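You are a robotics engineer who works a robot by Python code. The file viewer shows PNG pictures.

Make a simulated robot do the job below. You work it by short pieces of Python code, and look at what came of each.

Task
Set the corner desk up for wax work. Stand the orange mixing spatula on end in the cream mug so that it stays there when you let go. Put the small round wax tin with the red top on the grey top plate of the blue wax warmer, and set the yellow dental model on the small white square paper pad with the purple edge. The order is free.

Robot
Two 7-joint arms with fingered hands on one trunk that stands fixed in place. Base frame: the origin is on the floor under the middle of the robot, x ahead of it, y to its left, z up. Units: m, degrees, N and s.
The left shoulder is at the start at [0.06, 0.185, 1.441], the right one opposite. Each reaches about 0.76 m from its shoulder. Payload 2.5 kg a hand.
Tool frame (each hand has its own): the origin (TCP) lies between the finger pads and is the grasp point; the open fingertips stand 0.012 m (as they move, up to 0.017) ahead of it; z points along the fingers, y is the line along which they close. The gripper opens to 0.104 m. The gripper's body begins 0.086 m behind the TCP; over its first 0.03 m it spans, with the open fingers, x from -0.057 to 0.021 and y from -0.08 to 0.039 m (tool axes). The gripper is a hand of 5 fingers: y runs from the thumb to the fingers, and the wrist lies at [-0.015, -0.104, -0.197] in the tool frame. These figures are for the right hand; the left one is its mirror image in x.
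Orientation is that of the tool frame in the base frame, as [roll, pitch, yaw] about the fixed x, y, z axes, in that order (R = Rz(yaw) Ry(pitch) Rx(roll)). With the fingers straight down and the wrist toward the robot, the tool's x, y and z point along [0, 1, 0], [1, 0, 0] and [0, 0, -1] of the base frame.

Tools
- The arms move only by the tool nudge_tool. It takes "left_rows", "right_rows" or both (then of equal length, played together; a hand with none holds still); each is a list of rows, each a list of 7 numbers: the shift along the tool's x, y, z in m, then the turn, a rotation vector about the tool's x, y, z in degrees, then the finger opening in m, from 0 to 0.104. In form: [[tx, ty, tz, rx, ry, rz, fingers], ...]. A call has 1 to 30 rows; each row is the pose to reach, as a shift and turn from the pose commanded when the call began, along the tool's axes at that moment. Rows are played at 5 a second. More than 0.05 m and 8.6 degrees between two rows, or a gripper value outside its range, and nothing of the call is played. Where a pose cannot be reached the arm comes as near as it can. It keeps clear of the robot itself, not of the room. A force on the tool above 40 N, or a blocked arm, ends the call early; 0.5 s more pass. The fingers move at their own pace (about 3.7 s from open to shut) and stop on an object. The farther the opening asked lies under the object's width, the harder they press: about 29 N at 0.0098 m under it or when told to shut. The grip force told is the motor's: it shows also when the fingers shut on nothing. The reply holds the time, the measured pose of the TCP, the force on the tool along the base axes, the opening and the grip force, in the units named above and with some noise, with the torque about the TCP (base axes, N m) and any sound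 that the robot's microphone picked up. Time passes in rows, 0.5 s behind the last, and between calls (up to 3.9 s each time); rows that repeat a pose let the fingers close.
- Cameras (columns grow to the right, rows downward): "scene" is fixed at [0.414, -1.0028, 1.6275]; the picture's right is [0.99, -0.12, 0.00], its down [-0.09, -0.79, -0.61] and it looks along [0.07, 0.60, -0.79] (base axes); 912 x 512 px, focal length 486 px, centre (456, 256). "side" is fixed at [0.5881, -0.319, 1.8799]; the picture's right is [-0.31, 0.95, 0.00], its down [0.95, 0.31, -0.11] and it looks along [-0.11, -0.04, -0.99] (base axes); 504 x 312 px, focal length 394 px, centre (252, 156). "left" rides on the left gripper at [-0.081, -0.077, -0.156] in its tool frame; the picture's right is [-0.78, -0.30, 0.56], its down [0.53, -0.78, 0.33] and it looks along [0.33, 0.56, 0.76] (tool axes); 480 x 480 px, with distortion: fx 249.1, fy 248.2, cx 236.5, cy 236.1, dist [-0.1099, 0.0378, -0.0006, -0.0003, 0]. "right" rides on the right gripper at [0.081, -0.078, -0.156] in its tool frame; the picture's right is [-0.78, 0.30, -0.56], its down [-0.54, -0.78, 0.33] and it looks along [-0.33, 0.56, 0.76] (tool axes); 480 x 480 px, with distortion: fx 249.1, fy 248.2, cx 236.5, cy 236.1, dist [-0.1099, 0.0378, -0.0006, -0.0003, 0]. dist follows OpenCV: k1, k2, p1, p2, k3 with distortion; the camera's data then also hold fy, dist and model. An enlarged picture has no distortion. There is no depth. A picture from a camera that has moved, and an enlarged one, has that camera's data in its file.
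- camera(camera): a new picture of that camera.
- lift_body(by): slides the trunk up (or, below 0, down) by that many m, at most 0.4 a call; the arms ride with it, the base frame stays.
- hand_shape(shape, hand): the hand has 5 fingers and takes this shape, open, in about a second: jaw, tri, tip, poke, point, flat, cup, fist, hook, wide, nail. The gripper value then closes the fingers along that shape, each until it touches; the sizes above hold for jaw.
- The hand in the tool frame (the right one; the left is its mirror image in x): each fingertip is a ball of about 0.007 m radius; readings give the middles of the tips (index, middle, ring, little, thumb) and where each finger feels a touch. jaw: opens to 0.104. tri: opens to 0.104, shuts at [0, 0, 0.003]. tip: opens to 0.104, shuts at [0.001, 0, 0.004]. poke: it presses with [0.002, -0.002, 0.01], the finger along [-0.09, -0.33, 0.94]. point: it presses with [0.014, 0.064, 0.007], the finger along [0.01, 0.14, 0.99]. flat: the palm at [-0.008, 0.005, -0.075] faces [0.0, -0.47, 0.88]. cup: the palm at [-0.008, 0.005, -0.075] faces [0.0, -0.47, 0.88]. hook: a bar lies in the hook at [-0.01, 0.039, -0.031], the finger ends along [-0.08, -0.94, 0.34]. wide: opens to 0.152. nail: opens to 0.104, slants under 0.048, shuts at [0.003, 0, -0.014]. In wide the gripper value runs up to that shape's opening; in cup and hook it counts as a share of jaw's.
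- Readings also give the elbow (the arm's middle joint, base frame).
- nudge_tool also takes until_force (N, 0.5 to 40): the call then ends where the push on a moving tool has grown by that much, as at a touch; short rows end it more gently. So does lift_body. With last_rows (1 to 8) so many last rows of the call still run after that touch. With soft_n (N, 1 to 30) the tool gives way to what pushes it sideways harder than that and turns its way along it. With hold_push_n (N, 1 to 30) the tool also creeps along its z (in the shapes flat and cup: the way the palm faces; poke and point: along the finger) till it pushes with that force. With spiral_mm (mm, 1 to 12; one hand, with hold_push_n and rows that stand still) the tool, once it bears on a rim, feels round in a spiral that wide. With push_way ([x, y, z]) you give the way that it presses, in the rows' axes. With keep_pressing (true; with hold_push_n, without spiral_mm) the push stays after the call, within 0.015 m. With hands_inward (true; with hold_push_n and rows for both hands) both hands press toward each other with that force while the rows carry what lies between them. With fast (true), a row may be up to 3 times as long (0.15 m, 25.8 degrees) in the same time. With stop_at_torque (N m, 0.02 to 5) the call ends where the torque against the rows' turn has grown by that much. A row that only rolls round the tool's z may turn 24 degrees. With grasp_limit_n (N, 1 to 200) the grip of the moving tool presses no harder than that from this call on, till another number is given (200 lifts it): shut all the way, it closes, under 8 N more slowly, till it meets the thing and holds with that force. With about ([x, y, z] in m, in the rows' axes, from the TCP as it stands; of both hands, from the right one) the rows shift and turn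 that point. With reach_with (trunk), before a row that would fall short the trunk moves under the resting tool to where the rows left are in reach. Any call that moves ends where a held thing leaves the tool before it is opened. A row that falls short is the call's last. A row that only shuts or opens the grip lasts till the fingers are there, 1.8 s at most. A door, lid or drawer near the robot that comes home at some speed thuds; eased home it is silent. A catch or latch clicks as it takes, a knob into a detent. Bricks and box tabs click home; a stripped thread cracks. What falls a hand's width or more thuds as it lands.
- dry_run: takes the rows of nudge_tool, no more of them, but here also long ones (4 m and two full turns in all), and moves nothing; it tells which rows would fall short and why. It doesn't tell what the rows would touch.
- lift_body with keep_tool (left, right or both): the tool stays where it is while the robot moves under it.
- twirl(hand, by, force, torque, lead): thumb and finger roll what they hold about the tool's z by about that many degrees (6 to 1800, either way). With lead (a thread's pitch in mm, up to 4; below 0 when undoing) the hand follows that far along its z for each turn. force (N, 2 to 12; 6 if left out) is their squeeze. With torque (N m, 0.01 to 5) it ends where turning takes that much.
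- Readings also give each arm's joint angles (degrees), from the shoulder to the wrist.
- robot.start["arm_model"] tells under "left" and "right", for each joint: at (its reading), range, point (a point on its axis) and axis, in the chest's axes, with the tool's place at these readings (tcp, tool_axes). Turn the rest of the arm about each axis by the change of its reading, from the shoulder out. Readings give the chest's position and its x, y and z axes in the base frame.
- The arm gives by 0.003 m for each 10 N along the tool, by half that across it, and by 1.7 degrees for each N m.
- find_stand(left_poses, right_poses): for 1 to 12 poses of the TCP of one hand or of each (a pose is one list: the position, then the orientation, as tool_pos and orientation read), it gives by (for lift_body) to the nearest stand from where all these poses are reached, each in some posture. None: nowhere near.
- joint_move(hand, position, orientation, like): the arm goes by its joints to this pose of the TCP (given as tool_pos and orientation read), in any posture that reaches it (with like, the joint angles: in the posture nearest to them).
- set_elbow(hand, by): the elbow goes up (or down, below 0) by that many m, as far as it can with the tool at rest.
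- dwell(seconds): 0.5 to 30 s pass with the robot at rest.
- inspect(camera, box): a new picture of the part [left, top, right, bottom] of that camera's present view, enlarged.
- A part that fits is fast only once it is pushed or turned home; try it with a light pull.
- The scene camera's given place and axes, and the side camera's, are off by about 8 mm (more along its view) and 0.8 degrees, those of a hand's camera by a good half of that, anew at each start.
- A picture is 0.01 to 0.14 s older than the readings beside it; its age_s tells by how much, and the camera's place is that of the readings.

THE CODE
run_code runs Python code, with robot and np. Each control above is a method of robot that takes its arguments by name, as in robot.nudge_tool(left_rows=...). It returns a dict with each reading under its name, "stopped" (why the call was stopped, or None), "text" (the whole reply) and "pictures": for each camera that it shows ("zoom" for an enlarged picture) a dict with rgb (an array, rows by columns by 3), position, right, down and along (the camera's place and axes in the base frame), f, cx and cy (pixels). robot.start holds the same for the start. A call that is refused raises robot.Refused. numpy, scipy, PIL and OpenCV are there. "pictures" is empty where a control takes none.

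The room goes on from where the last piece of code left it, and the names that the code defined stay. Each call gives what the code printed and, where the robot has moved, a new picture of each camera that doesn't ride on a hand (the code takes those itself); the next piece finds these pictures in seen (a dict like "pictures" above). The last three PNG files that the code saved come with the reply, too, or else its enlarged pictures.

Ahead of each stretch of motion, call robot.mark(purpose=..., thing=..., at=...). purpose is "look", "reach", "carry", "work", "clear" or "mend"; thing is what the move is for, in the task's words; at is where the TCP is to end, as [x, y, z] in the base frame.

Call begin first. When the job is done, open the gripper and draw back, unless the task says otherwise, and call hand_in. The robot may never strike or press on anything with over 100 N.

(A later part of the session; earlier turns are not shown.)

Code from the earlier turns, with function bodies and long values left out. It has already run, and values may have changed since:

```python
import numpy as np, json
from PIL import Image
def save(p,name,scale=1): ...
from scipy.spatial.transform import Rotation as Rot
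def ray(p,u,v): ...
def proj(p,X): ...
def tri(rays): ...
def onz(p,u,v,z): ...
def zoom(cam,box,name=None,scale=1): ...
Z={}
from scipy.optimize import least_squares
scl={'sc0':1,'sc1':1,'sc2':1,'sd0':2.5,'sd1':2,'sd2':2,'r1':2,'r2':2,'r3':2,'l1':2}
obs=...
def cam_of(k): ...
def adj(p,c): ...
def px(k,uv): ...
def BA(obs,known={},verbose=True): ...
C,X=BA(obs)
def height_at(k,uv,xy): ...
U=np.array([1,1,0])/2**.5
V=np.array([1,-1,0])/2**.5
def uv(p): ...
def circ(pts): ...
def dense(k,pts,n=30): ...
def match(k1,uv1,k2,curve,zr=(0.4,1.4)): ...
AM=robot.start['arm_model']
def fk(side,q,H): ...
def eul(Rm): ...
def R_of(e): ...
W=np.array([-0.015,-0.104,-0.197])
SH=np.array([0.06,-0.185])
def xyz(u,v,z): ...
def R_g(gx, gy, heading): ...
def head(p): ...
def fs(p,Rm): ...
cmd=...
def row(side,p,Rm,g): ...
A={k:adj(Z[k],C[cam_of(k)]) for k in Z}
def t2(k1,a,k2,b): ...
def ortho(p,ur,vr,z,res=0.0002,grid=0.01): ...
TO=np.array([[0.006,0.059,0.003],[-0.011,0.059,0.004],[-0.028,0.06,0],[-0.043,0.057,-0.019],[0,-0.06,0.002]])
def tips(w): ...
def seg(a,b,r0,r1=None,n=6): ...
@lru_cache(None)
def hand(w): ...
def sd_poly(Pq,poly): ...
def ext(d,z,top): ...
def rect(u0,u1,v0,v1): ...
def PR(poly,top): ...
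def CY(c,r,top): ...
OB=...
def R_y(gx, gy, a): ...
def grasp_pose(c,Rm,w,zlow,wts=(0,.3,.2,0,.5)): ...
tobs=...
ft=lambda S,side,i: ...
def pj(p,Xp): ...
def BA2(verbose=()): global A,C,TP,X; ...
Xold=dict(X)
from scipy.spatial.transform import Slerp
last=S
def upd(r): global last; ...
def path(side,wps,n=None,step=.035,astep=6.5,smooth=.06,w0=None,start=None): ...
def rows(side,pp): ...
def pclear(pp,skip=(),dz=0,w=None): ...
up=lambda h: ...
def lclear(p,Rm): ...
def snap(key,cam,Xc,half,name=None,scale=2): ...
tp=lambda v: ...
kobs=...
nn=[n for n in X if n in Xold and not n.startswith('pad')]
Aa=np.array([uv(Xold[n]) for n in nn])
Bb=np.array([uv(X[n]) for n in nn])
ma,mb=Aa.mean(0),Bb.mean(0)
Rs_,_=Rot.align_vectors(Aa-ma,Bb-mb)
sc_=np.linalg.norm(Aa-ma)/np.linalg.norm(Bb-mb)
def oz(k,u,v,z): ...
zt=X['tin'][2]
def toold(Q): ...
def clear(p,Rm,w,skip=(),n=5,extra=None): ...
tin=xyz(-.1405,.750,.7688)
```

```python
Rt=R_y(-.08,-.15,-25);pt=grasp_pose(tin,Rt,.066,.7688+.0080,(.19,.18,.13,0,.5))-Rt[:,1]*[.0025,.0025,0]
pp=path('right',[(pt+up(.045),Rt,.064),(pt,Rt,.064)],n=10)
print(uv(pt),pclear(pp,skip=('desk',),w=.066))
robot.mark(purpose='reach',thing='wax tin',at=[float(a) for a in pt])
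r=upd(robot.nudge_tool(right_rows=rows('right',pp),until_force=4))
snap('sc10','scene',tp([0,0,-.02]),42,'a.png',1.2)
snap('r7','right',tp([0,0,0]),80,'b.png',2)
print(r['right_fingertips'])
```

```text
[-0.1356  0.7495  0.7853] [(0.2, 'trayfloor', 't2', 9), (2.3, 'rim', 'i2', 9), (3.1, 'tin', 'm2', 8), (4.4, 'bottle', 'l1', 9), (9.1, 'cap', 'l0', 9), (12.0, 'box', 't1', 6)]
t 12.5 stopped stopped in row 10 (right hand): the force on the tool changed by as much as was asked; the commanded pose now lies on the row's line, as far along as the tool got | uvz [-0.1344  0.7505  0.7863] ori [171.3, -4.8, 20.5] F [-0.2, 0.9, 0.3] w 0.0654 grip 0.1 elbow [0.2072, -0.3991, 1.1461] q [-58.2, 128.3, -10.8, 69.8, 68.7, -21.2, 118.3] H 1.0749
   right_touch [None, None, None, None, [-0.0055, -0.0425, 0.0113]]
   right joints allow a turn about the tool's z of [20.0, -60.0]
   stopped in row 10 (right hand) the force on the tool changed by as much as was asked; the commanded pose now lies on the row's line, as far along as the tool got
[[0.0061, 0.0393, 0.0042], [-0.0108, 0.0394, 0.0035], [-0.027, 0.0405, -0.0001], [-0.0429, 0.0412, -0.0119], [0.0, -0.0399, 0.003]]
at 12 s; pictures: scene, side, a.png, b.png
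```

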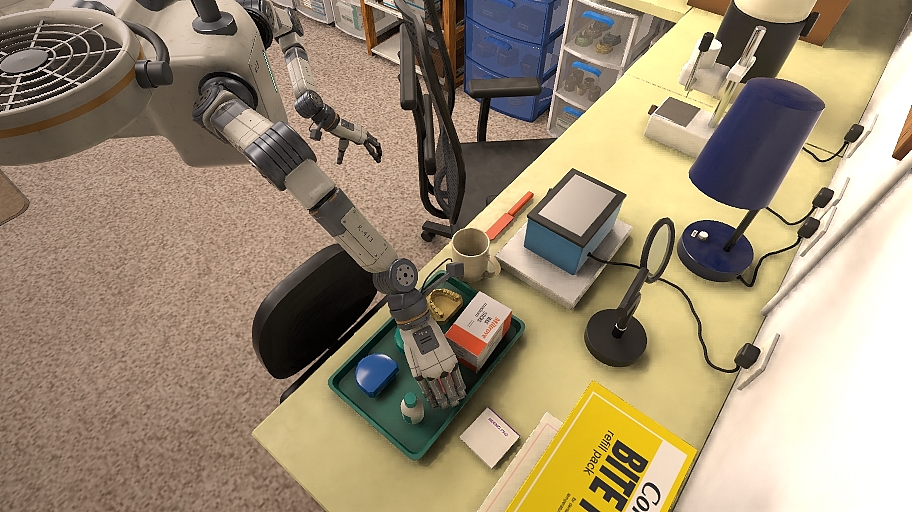

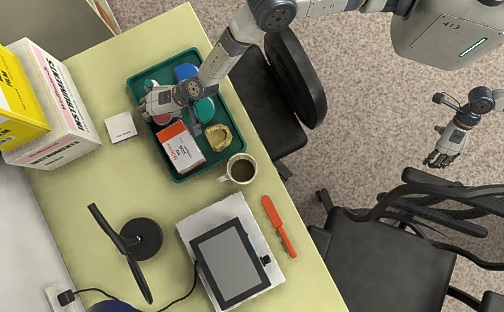

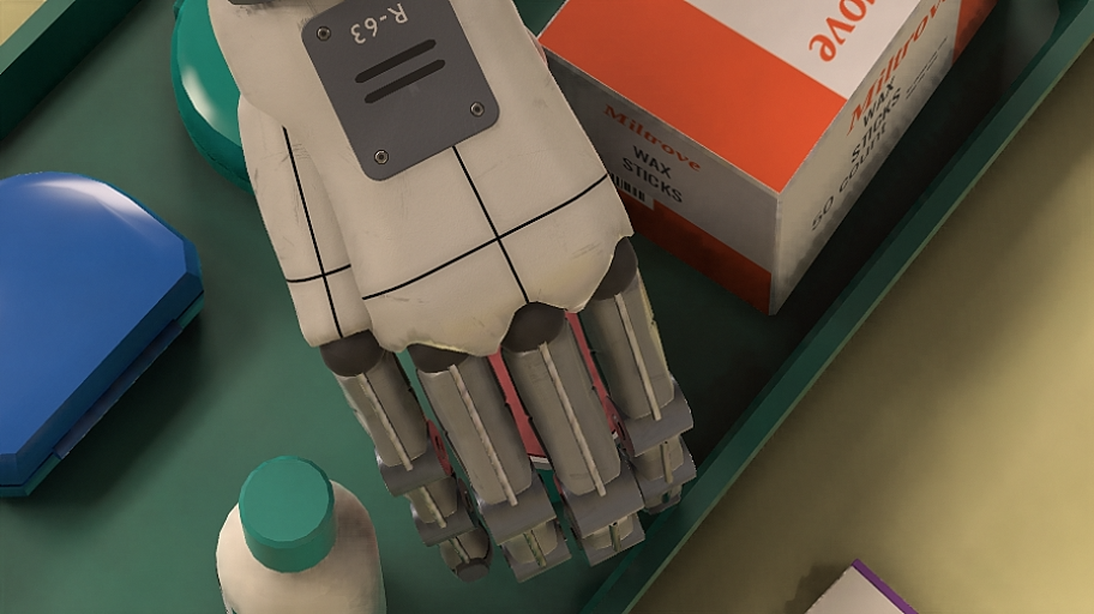

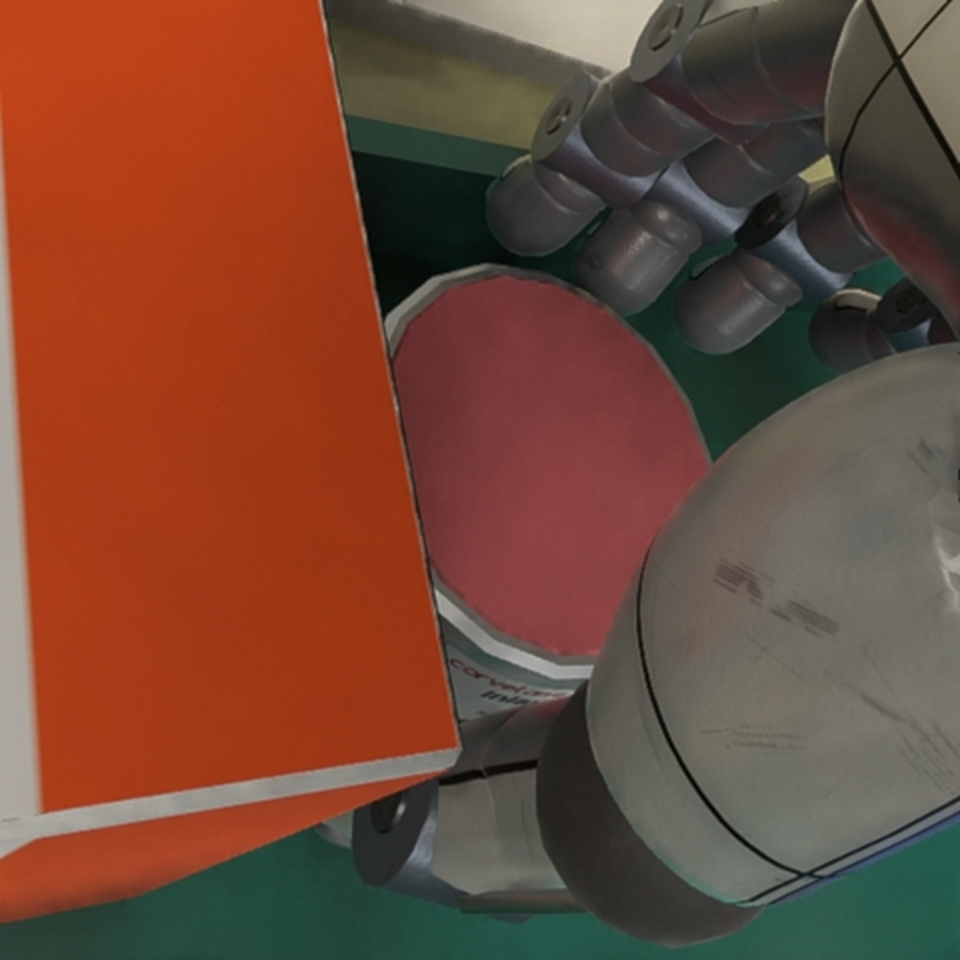

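```python
p0,R0=cmd['right'];th=np.array([0,-.04,.01])
R1=R0@Rot.from_euler('x',2.0,degrees=True).as_matrix();p1=p0+R0@th-R1@th
print(R1.T@[0,0,-1],p1+tips(.056)@R1.T)
Rh=R0@Rot.from_euler('x',1.0,degrees=True).as_matrix()
r=upd(robot.nudge_tool(right_rows=[row('right',(p0+p1)/2,Rh,.062),row('right',p1,R1,.060),row('right',p1,R1,.04),row('right',p1,R1,.04)],grasp_limit_n=12))
print(r['right_fingertips'])
snap('sc10','scene',tp([0,0,-.02]),42,'a.png',1.2)
snap('r7','right',tp([0,0,0]),80,'b.png',2);
```

```text
[-0.0837 -0.1163  0.9897] [[ 0.4538 -0.657   0.7861]
 [ 0.438  -0.663   0.7842]
 [ 0.4224 -0.6694  0.7868]
 [ 0.4078 -0.6736  0.7973]
 [ 0.424  -0.5927  0.7783]]
t 14.8 stopped None | uvz [-0.1342  0.7507  0.7873] ori [173.1, -5.2, 20.6] F [0.4, 0.7, 0.3] w 0.0472 grip 11.8 elbow [0.2063, -0.4013, 1.1445] q [-58.4, 128.2, -11.0, 68.1, 77.2, -19.4, 110.1] H 1.0749
   left_mean force [-0.1, -0.14, -0.08]
   right_mean force [-0.29, 0.01, -0.04]
   right_touch [[0.005, 0.0256, 0.0032], [-0.0102, 0.0255, 0.003], [-0.0243, 0.0202, 0.0006], None, [-0.0006, -0.028, 0.0031]]
   right joints allow a turn about the tool's z of [20.0, -60.0]
[[0.0064, 0.0299, 0.0038], [-0.0107, 0.0312, 0.004], [-0.0267, 0.0247, 0.0002], [-0.0428, 0.0256, -0.0117], [0.0005, -0.0332, 0.0024]]
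at 15 s; pictures: scene, side, a.png, b.png
```

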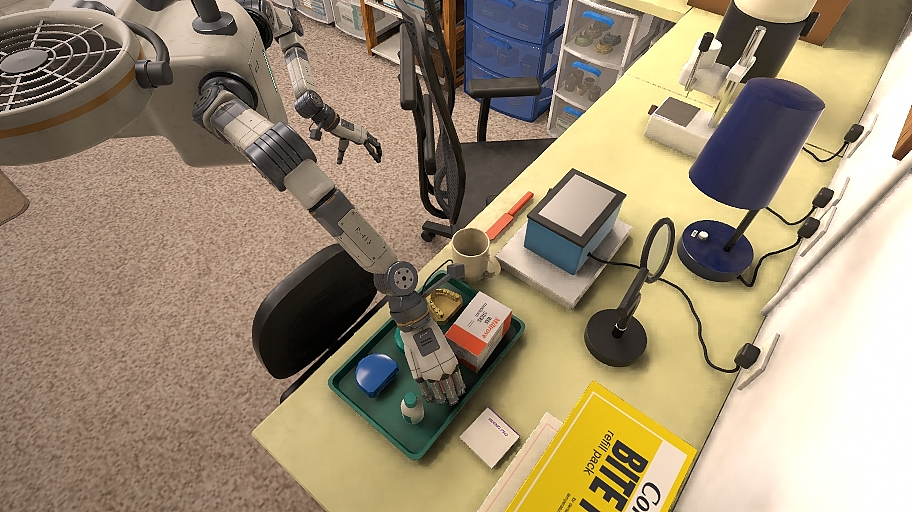

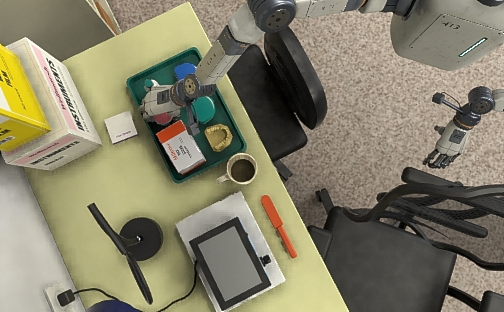

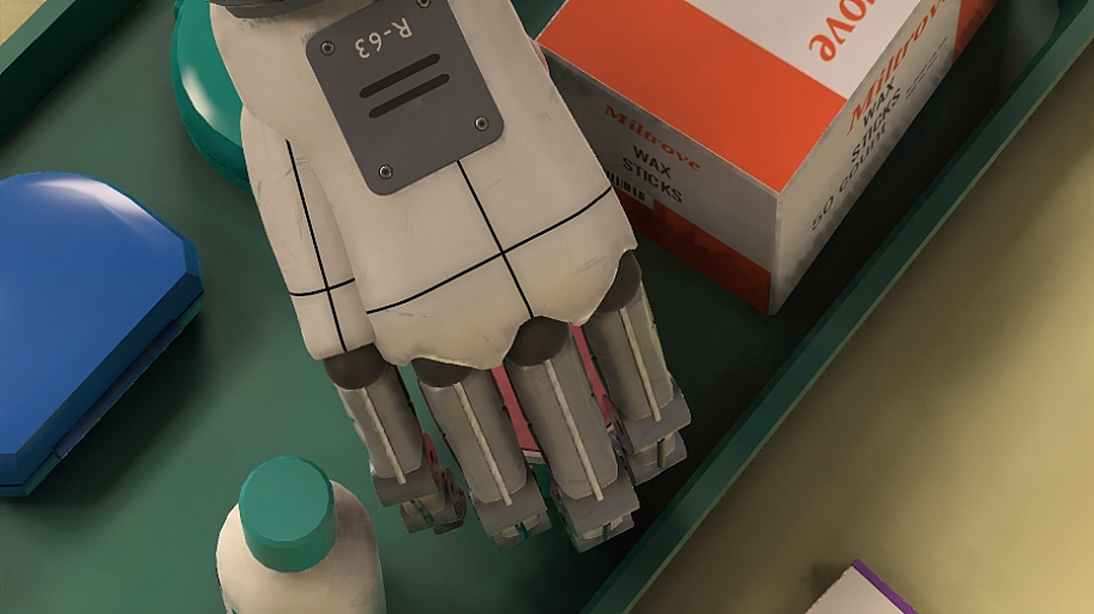

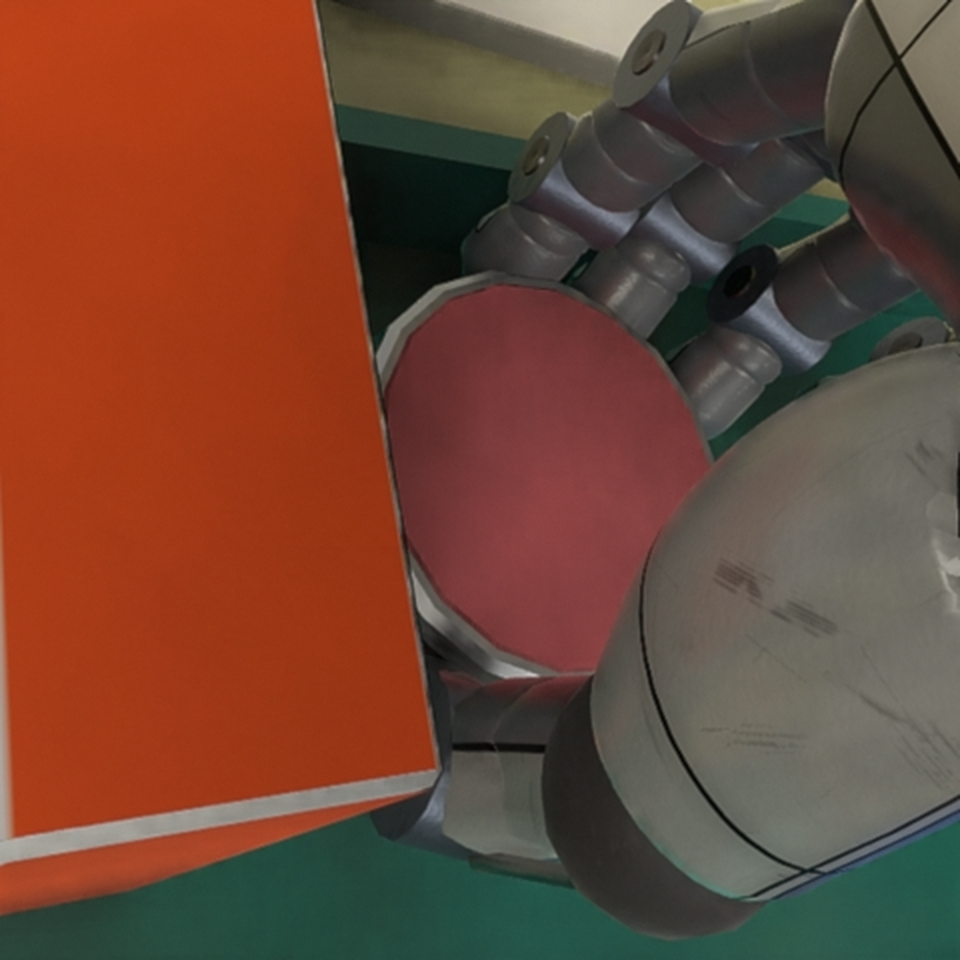

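```python
pg,Rg=cmd['right'];cs_=[pg+Rg@np.array(t) for t in last['right_touch'] if t];cc=circ(cs_);print(cc,uv(np.r_[cc[0],0]))
tin_t=Rg.T@(np.r_[cc[0],.7686]-pg);g_t=Rg.T@[0,0,-1];print(tin_t,g_t)
e1=np.cross(g_t,[0,1,0]);e1/=np.linalg.norm(e1);e2=np.cross(g_t,e1)
load=np.array([list(tin_t+.028*(np.cos(a)*e1+np.sin(a)*e2))+[0] for a in np.linspace(0,6.28,16)])
zp=np.mean([X['p'+c][2] for c in 'ABCD'])
tgt=xyz(.2204+.028+.015,.7012+.028+.0125,zp)
Rp=R_g(g_t[0]-.02,g_t[1]-.07,head(tgt));pq=tgt-Rp@tin_t;pq[2]+=zp-(pq+load[:,:3]@Rp.T)[:,2].min()
shp=lambda:np.r_[SH,last['chest position'][2]]
print(uv(pq),np.linalg.norm(pq+Rp@W-shp()),np.degrees(np.arccos((Rp@g_t)@[0,0,-1])),last['chest position'])
Rmid=Slerp([0,1],Rot.from_matrix([Rg,Rp]))(.5).as_matrix()
hov=pq+up(.014)-.003*np.r_[(pq[:2]-SH)/np.linalg.norm(pq[:2]-SH),0]
pp=path('right',[(pg+up(.095),Rg,.04),(xyz(.03,.765,.95),Rmid,.04),(hov+up(.022)-U*.04,Rp,.04),(hov,Rp,.04)],n=24,w0=.04,smooth=.04)
print(pclear(pp,skip=('tin','trayfloor','desk'),w=.05))
print(sorted(clear(p,Rm,.05,('tin','trayfloor','desk'),1,load)[0]+(i,) for i,(p,Rm,_) in enumerate(pp))[:10])
print([round(np.linalg.norm(p+Rm@W-shp()),3) for p,Rm,_ in pp])
print(robot.dry_run(right_rows=rows('right',pp+[(pq,Rp,.04)]))['text'])
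```

```text
(array([ 0.4309, -0.6272]), np.float64(0.02757143519729425), array([ 0.0005, -0.001 ,  0.0005, -0.0001])) [-0.1388  0.7482  0.    ]
[-0.0069 -0.0026  0.018 ] [-0.0906 -0.1196  0.9887]
[0.2677 0.7394 0.9183] 0.5252000639593799 4.238861753577941 [0.0009, 0.0005, 1.0749]
[(6.7, 'bottle', 'l1', 0), (9.0, 'rim', 'i2', 0), (10.3, 'cap', 'l0', 0), (10.9, 'box', 't0', 0), (18.9, 'warmer', 't2', 23), (29.6, 'teal', 't1', 0)]
[(6.7, 'bottle', 'l1', 0), (8.9, 'bottle', 'l1', 1), (12.0, 'bottle', 'l2', 2), (13.7, 'warmer', 'load', 23), (14.8, 'warmer', 'load', 22), (15.6, 'box', 't1', 3), (18.0, 'warmer', 'load', 21), (20.6, 'box', 'load', 4), (23.3, 'warmer', 'load', 20), (23.6, 'box', 'load', 5)]
[np.float64(0.461), np.float64(0.459), np.float64(0.457), np.float64(0.454), np.float64(0.451), np.float64(0.45), np.float64(0.449), np.float64(0.45), np.float64(0.452), np.float64(0.455), np.float64(0.46), np.float64(0.465), np.float64(0.469), np.float64(0.471), np.float64(0.475), np.float64(0.479), np.float64(0.485), np.float64(0.492), np.float64(0.5), np.float64(0.507), np.float64(0.514), np.float64(0.519), np.float64(0.522), np.float64(0.523)]
right hand would fall short: row 20, 21, 22, 23, 24, 25 (row 20: joint 1, 2 at its end (1 is at the shoulder); short by 0.016 m and 1.0 degrees; another posture of the arm reaches the last pose; with reach_with the robot looks for a place from which the rows are in reach)
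right fingertips at the last pose, as now bent (base frame): [[0.741, -0.343, 0.916], [0.735, -0.359, 0.915], [0.722, -0.37, 0.916], [0.713, -0.385, 0.926], [0.684, -0.319, 0.905]]
at 15 s; pictures: scene, side
```

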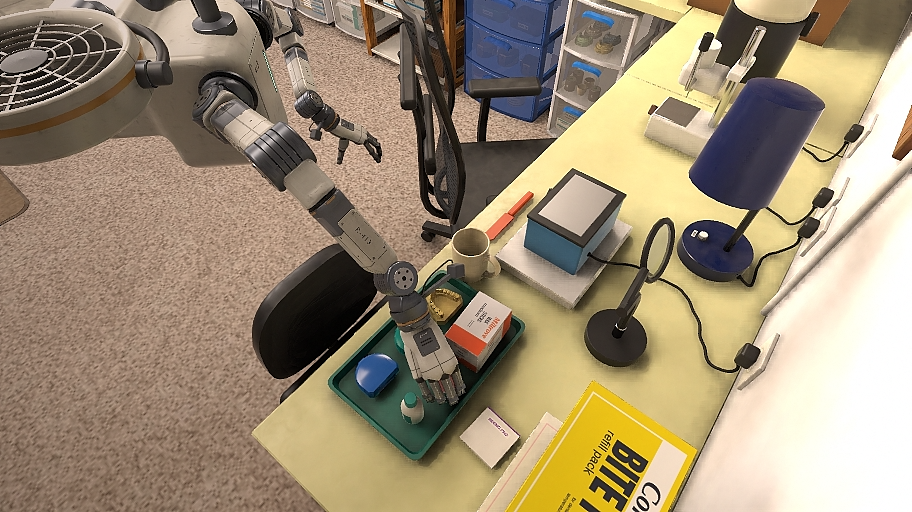

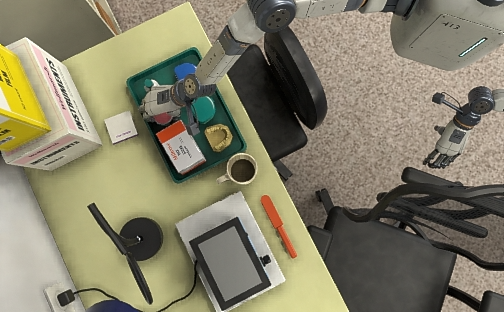

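```python
LO,HI=np.array(AM['right']['range']).T
def ik(p,Rm,H,q0,wq=1e-5,fix=None):
    q0=np.clip(np.array(q0,float),LO+1,HI-1)
    def f(q):
        a,b,_=fk('right',q,H);r=np.r_[a-p,.2*Rot.from_matrix(Rm.T@b).as_rotvec(),wq*(q-q0)]
        return r if fix is None else np.r_[r,.003*(q[fix[0]]-fix[1])]
    s=least_squares(f,q0,bounds=(LO,HI),x_scale=30,max_nfev=60);return s.x,np.linalg.norm(s.fun[:6])
H=1.075;qn=np.array(last['right_joint angles']);print(fk('right',qn,H)[0],pg)
def jeval(qa,qb,H,g,n=21):
    F=[fk('right',qa+(qb-qa)*t,H) for t in np.linspace(0,1,n)];ps=np.array([f[0] for f in F])
    e=ps[-1]-ps[0];t=np.clip((ps-ps[0])@e/(e@e),0,1)
    return dict(dev=round(np.linalg.norm(ps-ps[0]-t[:,None]*e,axis=1).max(),3),L=round(np.linalg.norm(np.diff(ps,axis=0),axis=1).sum(),3),zmin=round(ps[:,2].min(),3),zmax=round(ps[:,2].max(),3),vmax=round((ps@V).max(),3),tilt=round(max(np.degrees(np.arccos(np.clip(-(f[1]@g)[2],-1,1))) for f in F)))
rng=np.random.default_rng(0)
Rz=lambda a:Rot.from_euler('z',a,degrees=True).as_matrix()
for nm,pa,Ra in [('up',pg+up(.16),Rg),('back',xyz(-.07,.63,.96),Rz(20)@Rg)]:
  qa,e=ik(pa,Ra,H,qn);print(nm,qa.round(),e)
  for nb,pb,Rb in [('warmer',pq+up(.06)-np.array([.03,-.007,0]),Rp),('mid',xyz(.08,.64,.98),Rz(40)@Rg)]:
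    out=[]
    for i in range(40):
        q0=np.array([rng.uniform(20,150),rng.uniform(0,70),rng.uniform(-140,140),50,rng.uniform(-160,160),rng.uniform(-80,80),rng.uniform(-170,170)])
        qb,e=ik(pb,Rb,H,q0)
        if e<.001 and qb[1]<90: out.append((jeval(qa,qb,H,g_t),qb.round()))
    out.sort(key=lambda o:o[0]['L']+o[0]['tilt']*.004)
    for o in out[:3]: print('  ',nb,{k:float(v) for k,v in o[0].items()},o[1])
```

```text
[ 0.4353 -0.6263  0.7868] [ 0.4359 -0.6257  0.7873]
up [-24. 127. -14.  72.  95. -40.  74.] 4.173315344297051e-06
   warmer {'dev': 0.116, 'L': 0.603, 'zmin': 0.855, 'zmax': 0.978, 'vmax': 0.801, 'tilt': 10.0} [ 76.   5.  21.  49. -22. -74.   8.]
   warmer {'dev': 0.12, 'L': 0.612, 'zmin': 0.846, 'zmax': 0.978, 'vmax': 0.794, 'tilt': 9.0} [ 75.   7.  14.  49. -16. -75.  11.]
   warmer {'dev': 0.142, 'L': 0.664, 'zmin': 0.814, 'zmax': 0.978, 'vmax': 0.765, 'tilt': 10.0} [ 75.  21. -17.  49.  11. -75.  26.]
   mid {'dev': 0.057, 'L': 0.323, 'zmin': 0.896, 'zmax': 0.98, 'vmax': 0.751, 'tilt': 9.0} [  60.    6.   32.   98.  -19. -107.  -15.]
   mid {'dev': 0.045, 'L': 0.313, 'zmin': 0.906, 'zmax': 0.98, 'vmax': 0.751, 'tilt': 12.0} [  63.    1.   38.   98.  -26. -104.  -21.]
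   mid {'dev': 0.048, 'L': 0.316, 'zmin': 0.903, 'zmax': 0.98, 'vmax': 0.751, 'tilt': 12.0} [  62.    2.   36.   98.  -24. -105.  -19.]
back [ -4. 147. -34. 111.  85. -20.  88.] 4.414065356289608e-06
   warmer {'dev': 0.142, 'L': 0.513, 'zmin': 0.922, 'zmax': 0.978, 'vmax': 0.786, 'tilt': 15.0} [ 77.  25. -27.  49.  19. -74.  30.]
   warmer {'dev': 0.143, 'L': 0.51, 'zmin': 0.927, 'zmax': 0.978, 'vmax': 0.789, 'tilt': 16.0} [ 76.  24. -23.  49.  16. -75.  28.]
   warmer {'dev': 0.141, 'L': 0.515, 'zmin': 0.919, 'zmax': 0.978, 'vmax': 0.785, 'tilt': 15.0} [ 77.  25. -28.  49.  20. -74.  30.]
   mid {'dev': 0.04, 'L': 0.217, 'zmin': 0.931, 'zmax': 0.98, 'vmax': 0.655, 'tilt': 2.0} [ 60.  67. -32.  98.  51. -87.  46.]
   mid {'dev': 0.041, 'L': 0.222, 'zmin': 0.93, 'zmax': 0.98, 'vmax': 0.655, 'tilt': 3.0} [ 61.  68. -34.  98.  52. -86.  47.]
   mid {'dev': 0.043, 'L': 0.244, 'zmin': 0.925, 'zmax': 0.98, 'vmax': 0.653, 'tilt': 4.0} [ 67.  71. -43.  98.  55. -84.  49.]
at 15 s; pictures: none, as the robot has not moved
```

```python
for pa,ya,pb,yb in [(xyz(-.10,.68,.97),15,xyz(.13,.66,1.0),45),(xyz(-.08,.66,.96),20,xyz(.14,.67,.99),45),(xyz(-.08,.66,.96),20,xyz(.19,.70,.99),48),(xyz(-.07,.65,.96),20,xyz(.16,.68,1.0),48)]:
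    Ra,Rb=Rz(ya)@Rg,Rz(yb)@Rg
    qa,e=ik(pa,Ra,H,qn);print(uv(pa),uv(pb),qa.round(),e)
    for q2 in (20,35,50,60):
        qb,e=ik(pb,Rb,H,[60,q2,-10,90,30,-90,30],fix=(1,q2))
        print('   ',qb.round(),round(e,4),{k:float(v) for k,v in jeval(qa,qb,H,g_t).items()},fk('right',qb,H)[2][3])
print(eul(Rp),eul(Rg))
pa,Ra=xyz(-.08,.66,.96),Rz(20)@Rg
pp=path('right',[(pg+up(.095),Rg,.04),(pa,Ra,.04)],n=13,w0=.04,smooth=.07)
print(sorted(clear(p,Rm,.05,('tin','trayfloor','desk'),1,load)[0]+(i,) for i,(p,Rm,_) in enumerate(pp))[:7])
print(robot.dry_run(right_rows=rows('right',pp))['text'])
```

```text
[-0.1   0.68  0.97] [0.13 0.66 1.  ] [ -5. 137. -30.  96.  96. -28.  72.] 5.814867248624317e-06
    [  61.   20.   13.   85.    2. -104.    3.] 0.0 {'dev': 0.056, 'L': 0.278, 'zmin': 0.949, 'zmax': 1.0, 'vmax': 0.726, 'tilt': 11.0} [ 0.2908 -0.2815  0.9714]
    [  60.   35.   -4.   85.   22. -101.   19.] 0.0 {'dev': 0.055, 'L': 0.285, 'zmin': 0.931, 'zmax': 1.0, 'vmax': 0.704, 'tilt': 3.0} [ 0.2622 -0.3388  0.9814]
    [ 65.  50. -25.  85.  41. -92.  32.] 0.0 {'dev': 0.064, 'L': 0.315, 'zmin': 0.915, 'zmax': 1.0, 'vmax': 0.689, 'tilt': 5.0} [ 0.2309 -0.3864  1.0158]
    [ 78.  60. -50.  85.  54. -83.  41.] 0.0 {'dev': 0.075, 'L': 0.363, 'zmin': 0.901, 'zmax': 1.0, 'vmax': 0.68, 'tilt': 10.0} [ 0.2078 -0.4112  1.0577]
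[-0.08  0.66  0.96] [0.14 0.67 0.99] [ -6. 141. -32. 102.  93. -22.  76.] 6.540283727800894e-06
    [  61.   20.   12.   81.    2. -100.    4.] 0.0 {'dev': 0.074, 'L': 0.28, 'zmin': 0.953, 'zmax': 0.99, 'vmax': 0.737, 'tilt': 15.0} [ 0.2909 -0.2812  0.9715]
    [ 61.  35.  -6.  81.  22. -97.  19.] 0.0 {'dev': 0.058, 'L': 0.276, 'zmin': 0.938, 'zmax': 0.99, 'vmax': 0.715, 'tilt': 6.0} [ 0.2634 -0.3381  0.983 ]
    [ 67.  50. -30.  81.  42. -88.  33.] 0.0 {'dev': 0.063, 'L': 0.314, 'zmin': 0.915, 'zmax': 0.99, 'vmax': 0.698, 'tilt': 3.0} [ 0.2336 -0.3854  1.0204]
    [ 85.  60. -61.  81.  57. -77.  43.] 0.0 {'dev': 0.078, 'L': 0.388, 'zmin': 0.89, 'zmax': 0.99, 'vmax': 0.685, 'tilt': 11.0} [ 0.2104 -0.41    1.0704]
[-0.08  0.66  0.96] [0.19 0.7  0.99] [ -6. 141. -32. 102.  93. -22.  76.] 6.540283727800894e-06
    [ 70.  20.   4.  61.   5. -89.   6.] 0.0 {'dev': 0.107, 'L': 0.383, 'zmin': 0.96, 'zmax': 0.99, 'vmax': 0.777, 'tilt': 15.0} [ 0.3053 -0.2788  1.0091]
    [ 73.  35. -24.  61.  30. -84.  21.] 0.0 {'dev': 0.092, 'L': 0.4, 'zmin': 0.92, 'zmax': 0.99, 'vmax': 0.75, 'tilt': 7.0} [ 0.2815 -0.3333  1.0277]
    [102.  50. -89.  62.  70. -63.  39.] 0.0009 {'dev': 0.129, 'L': 0.549, 'zmin': 0.84, 'zmax': 0.99, 'vmax': 0.706, 'tilt': 20.0} [ 0.2457 -0.3781  1.1142]
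    [102.  55. -90.  70.  69. -61.  42.] 0.0155 {'dev': 0.118, 'L': 0.517, 'zmin': 0.85, 'zmax': 0.988, 'vmax': 0.698, 'tilt': 19.0} [ 0.2277 -0.3947  1.1097]
[-0.07  0.65  0.96] [0.16 0.68 1.  ] [ -7. 145. -32. 105.  91. -20.  81.] 5.935426194658326e-06
    [ 66.  20.  10.  73.   4. -97.   3.] 0.0 {'dev': 0.097, 'L': 0.325, 'zmin': 0.96, 'zmax': 1.0, 'vmax': 0.754, 'tilt': 17.0} [ 0.2991 -0.2804  0.9914]
    [ 67.  35. -12.  73.  25. -93.  18.] 0.0 {'dev': 0.076, 'L': 0.323, 'zmin': 0.948, 'zmax': 1.0, 'vmax': 0.731, 'tilt': 7.0} [ 0.2728 -0.3366  1.004 ]
    [ 77.  50. -42.  73.  48. -83.  32.] 0.0 {'dev': 0.077, 'L': 0.382, 'zmin': 0.912, 'zmax': 1.0, 'vmax': 0.71, 'tilt': 7.0} [ 0.2423 -0.3832  1.0473]
    [104.  59. -90.  75.  70. -66.  43.] 0.0037 {'dev': 0.105, 'L': 0.499, 'zmin': 0.863, 'zmax': 0.999, 'vmax': 0.684, 'tilt': 19.0} [ 0.2121 -0.4055  1.1143]
[168.9997  -6.3518  63.0293] [173.1  -5.2  20.6]
[(7.2, 'bottle', 'l1', 0), (10.3, 'bottle', 'l1', 1), (14.6, 'box', 't1', 2), (20.4, 'box', 't2', 3), (23.3, 'box', 'load', 4), (33.9, 'box', 'load', 5), (45.0, 'box', 'load', 6)]
every row is in reach
right fingertips at the last pose, as now bent (base frame): [[0.434, -0.542, 0.958], [0.423, -0.555, 0.957], [0.406, -0.56, 0.959], [0.393, -0.571, 0.97], [0.39, -0.499, 0.951]]
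at 15 s; pictures: scene, side
```

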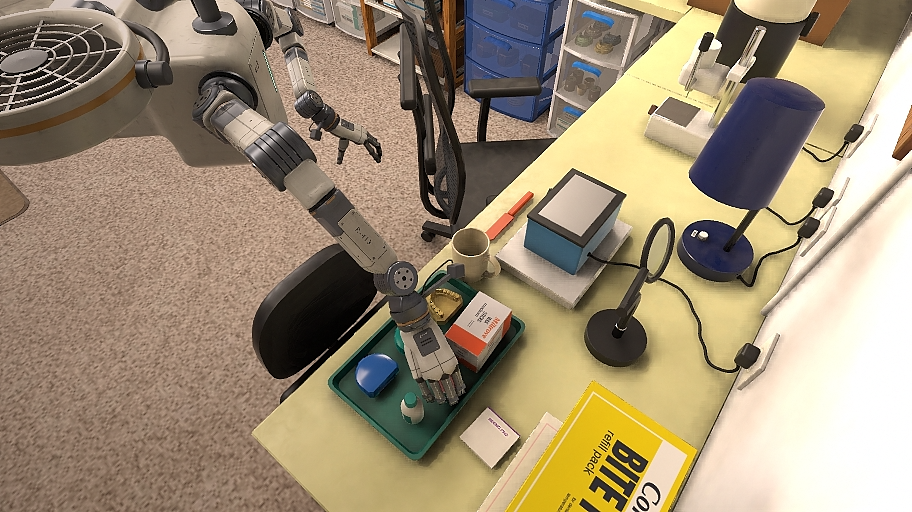

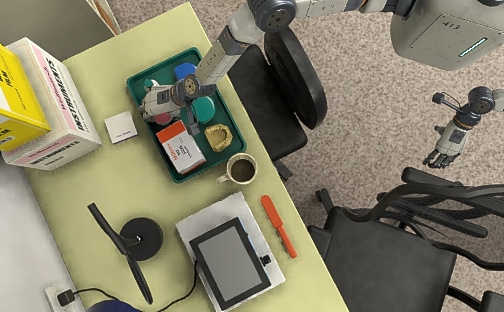

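```python
pa,Ra=xyz(-.08,.66,.97),Rz(20)@Rg
pp=path('right',[(pg+up(.095),Rg,.04),(pa,Ra,.04)],n=13,w0=.04,smooth=.07)
robot.mark(purpose='carry',thing='wax tin',at=[float(a) for a in pq])
r=upd(robot.nudge_tool(right_rows=rows('right',pp)))
qa=np.array(r['right_joint angles'])
for pb in (xyz(.14,.67,.99),xyz(.17,.685,.99)):
  for q2 in (25,30,35,45):
    Rb=Rz(43)@Rg;qb,e=ik(pb,Rb,H,[60,q2,-10,90,30,-90,30],fix=(1,q2))
    print('   ',qb.round(),round(e,4),{k:float(v) for k,v in jeval(qa,qb,H,g_t).items()})
snap('r7','right',tp([0,0,0]),80,'b.png',1.5);
```

```text
t 18.1 stopped stopped in row 9 (right hand): the held thing left the tool; the commanded pose is now the measured one | uvz [-0.1041  0.7006  0.9297] ori [173.0, -4.8, 31.7] F [-0.8, -0.2, 0.0] w 0.04 grip 0.1 elbow [0.073, -0.4531, 1.0566] q [-12.0, 85.3, 24.3, 91.8, 50.5, -75.2, 60.9] H 1.0749
   right joints allow a turn about the tool's z of [90.0, -70.0]
   stopped in row 9 (right hand) the held thing left the tool; the commanded pose is now the measured one
    [  61.   25.    5.   81.    8. -100.   12.] 0.0 {'dev': 0.055, 'L': 0.321, 'zmin': 0.891, 'zmax': 0.99, 'vmax': 0.705, 'tilt': 5.0}
    [ 60.  30.  -1.  81.  15. -99.  17.] 0.0 {'dev': 0.055, 'L': 0.315, 'zmin': 0.891, 'zmax': 0.99, 'vmax': 0.702, 'tilt': 6.0}
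    [ 61.  35.  -7.  81.  21. -97.  22.] 0.0 {'dev': 0.054, 'L': 0.309, 'zmin': 0.892, 'zmax': 0.99, 'vmax': 0.701, 'tilt': 7.0}
    [ 64.  45. -22.  81.  34. -92.  31.] 0.0 {'dev': 0.053, 'L': 0.298, 'zmin': 0.894, 'zmax': 0.99, 'vmax': 0.7, 'tilt': 8.0}
    [ 65.  25.  -1.  72.   9. -94.  15.] 0.0 {'dev': 0.069, 'L': 0.368, 'zmin': 0.879, 'zmax': 0.99, 'vmax': 0.716, 'tilt': 7.0}
    [ 66.  30.  -9.  72.  17. -93.  20.] 0.0 {'dev': 0.069, 'L': 0.361, 'zmin': 0.879, 'zmax': 0.99, 'vmax': 0.712, 'tilt': 8.0}
    [ 67.  35. -17.  72.  24. -91.  25.] 0.0 {'dev': 0.069, 'L': 0.355, 'zmin': 0.879, 'zmax': 0.99, 'vmax': 0.709, 'tilt': 9.0}
    [ 74.  45. -37.  72.  39. -85.  35.] 0.0 {'dev': 0.07, 'L': 0.345, 'zmin': 0.879, 'zmax': 0.99, 'vmax': 0.702, 'tilt': 11.0}
at 18 s; pictures: scene, side, b.png
```

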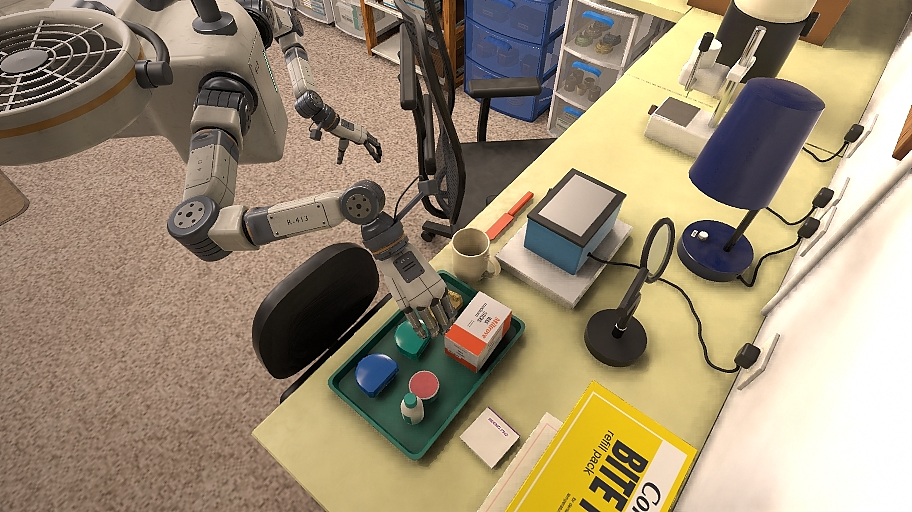

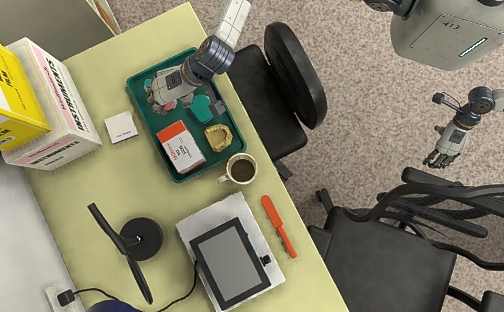

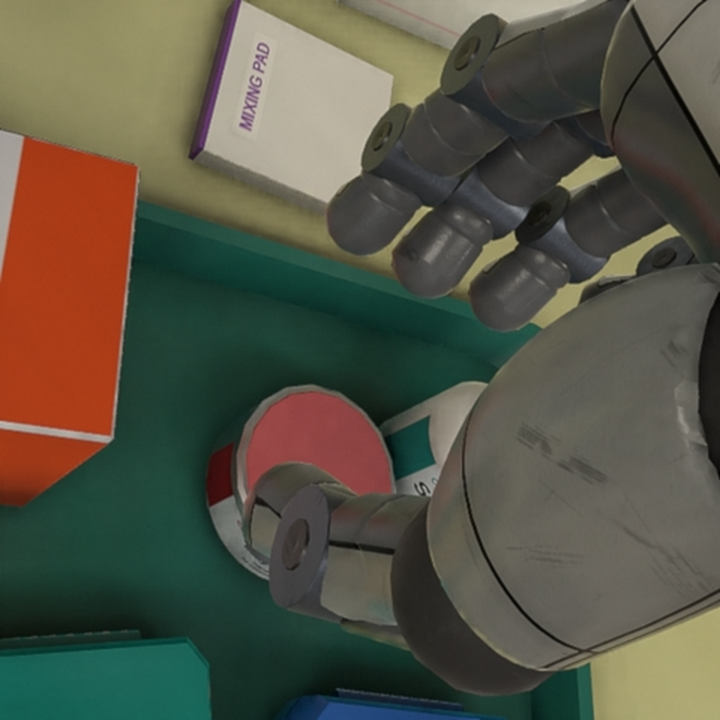

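```python
print(r['text'])
z=zoom('scene',[320,250,550,480]);a=z['rgb'].astype(int);b=Z['sc1']['rgb'].astype(int)
Image.fromarray(np.vstack([a,np.clip(np.abs(a-b)*3,0,255)]).astype(np.uint8)).save('a.png')
snap('sc11','scene',xyz(-.17,.73,.79),42,'b.png',1.5)
snap('r8','right',xyz(-.16,.73,.79),80,'c.png',2);
```

```text
time: 18.1
left_tool_pos: [0.2382, 0.169, 0.6361]
left_orientation: [180.0, 0.1, 90.0]
left_wrist_force: [-0.2, -0.4, -0.2]
left_ft_torque: [0.08, 0.02, -0.02]
left_width: 0.1033
left_gripper_force: 0.1
left_shape: jaw
left_fingertips: [[-0.0066, 0.0581, 0.0028], [0.0118, 0.0587, 0.0045], [0.0279, 0.0597, -0.0004], [0.0434, 0.0568, -0.0183], [0.0004, -0.0594, 0.0024]]
left_joint angles: [3.7, 63.0, -75.2, 131.9, -21.7, -67.3, 91.7]
left_elbow: [0.0736, 0.4158, 0.9356]
right_tool_pos: [0.4218, -0.569, 0.9297]
right_orientation: [173.0, -4.8, 31.7]
right_wrist_force: [-0.8, -0.2, 0.0]
right_ft_torque: [-0.02, 0.0, -0.01]
right_width: 0.04
right_gripper_force: 0.1
right_shape: jaw
right_fingertips: [[0.006, 0.0272, 0.0039], [-0.0105, 0.0272, 0.0043], [-0.0268, 0.027, -0.0001], [-0.0427, 0.0295, -0.0122], [-0.0004, -0.0278, 0.0023]]
right_joint angles: [-12.0, 85.3, 24.3, 91.8, 50.5, -75.2, 60.9]
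right_elbow: [0.073, -0.4531, 1.0566]
right joints allow a turn about the tool's z of: [90.0, -70.0]
trunk travel left (down, up): [-0.47, 0.47]
chest position: [0.0009, 0.0005, 1.0749]
chest axes: [[1.0, 0.0, 0.0], [0.0, 1.0, 0.0], [0.0, 0.0, 1.0]]
stopped in row 9 (right hand): the held thing left the tool; the commanded pose is now the measured one
at 18 s; pictures: a.png, b.png, c.png
```

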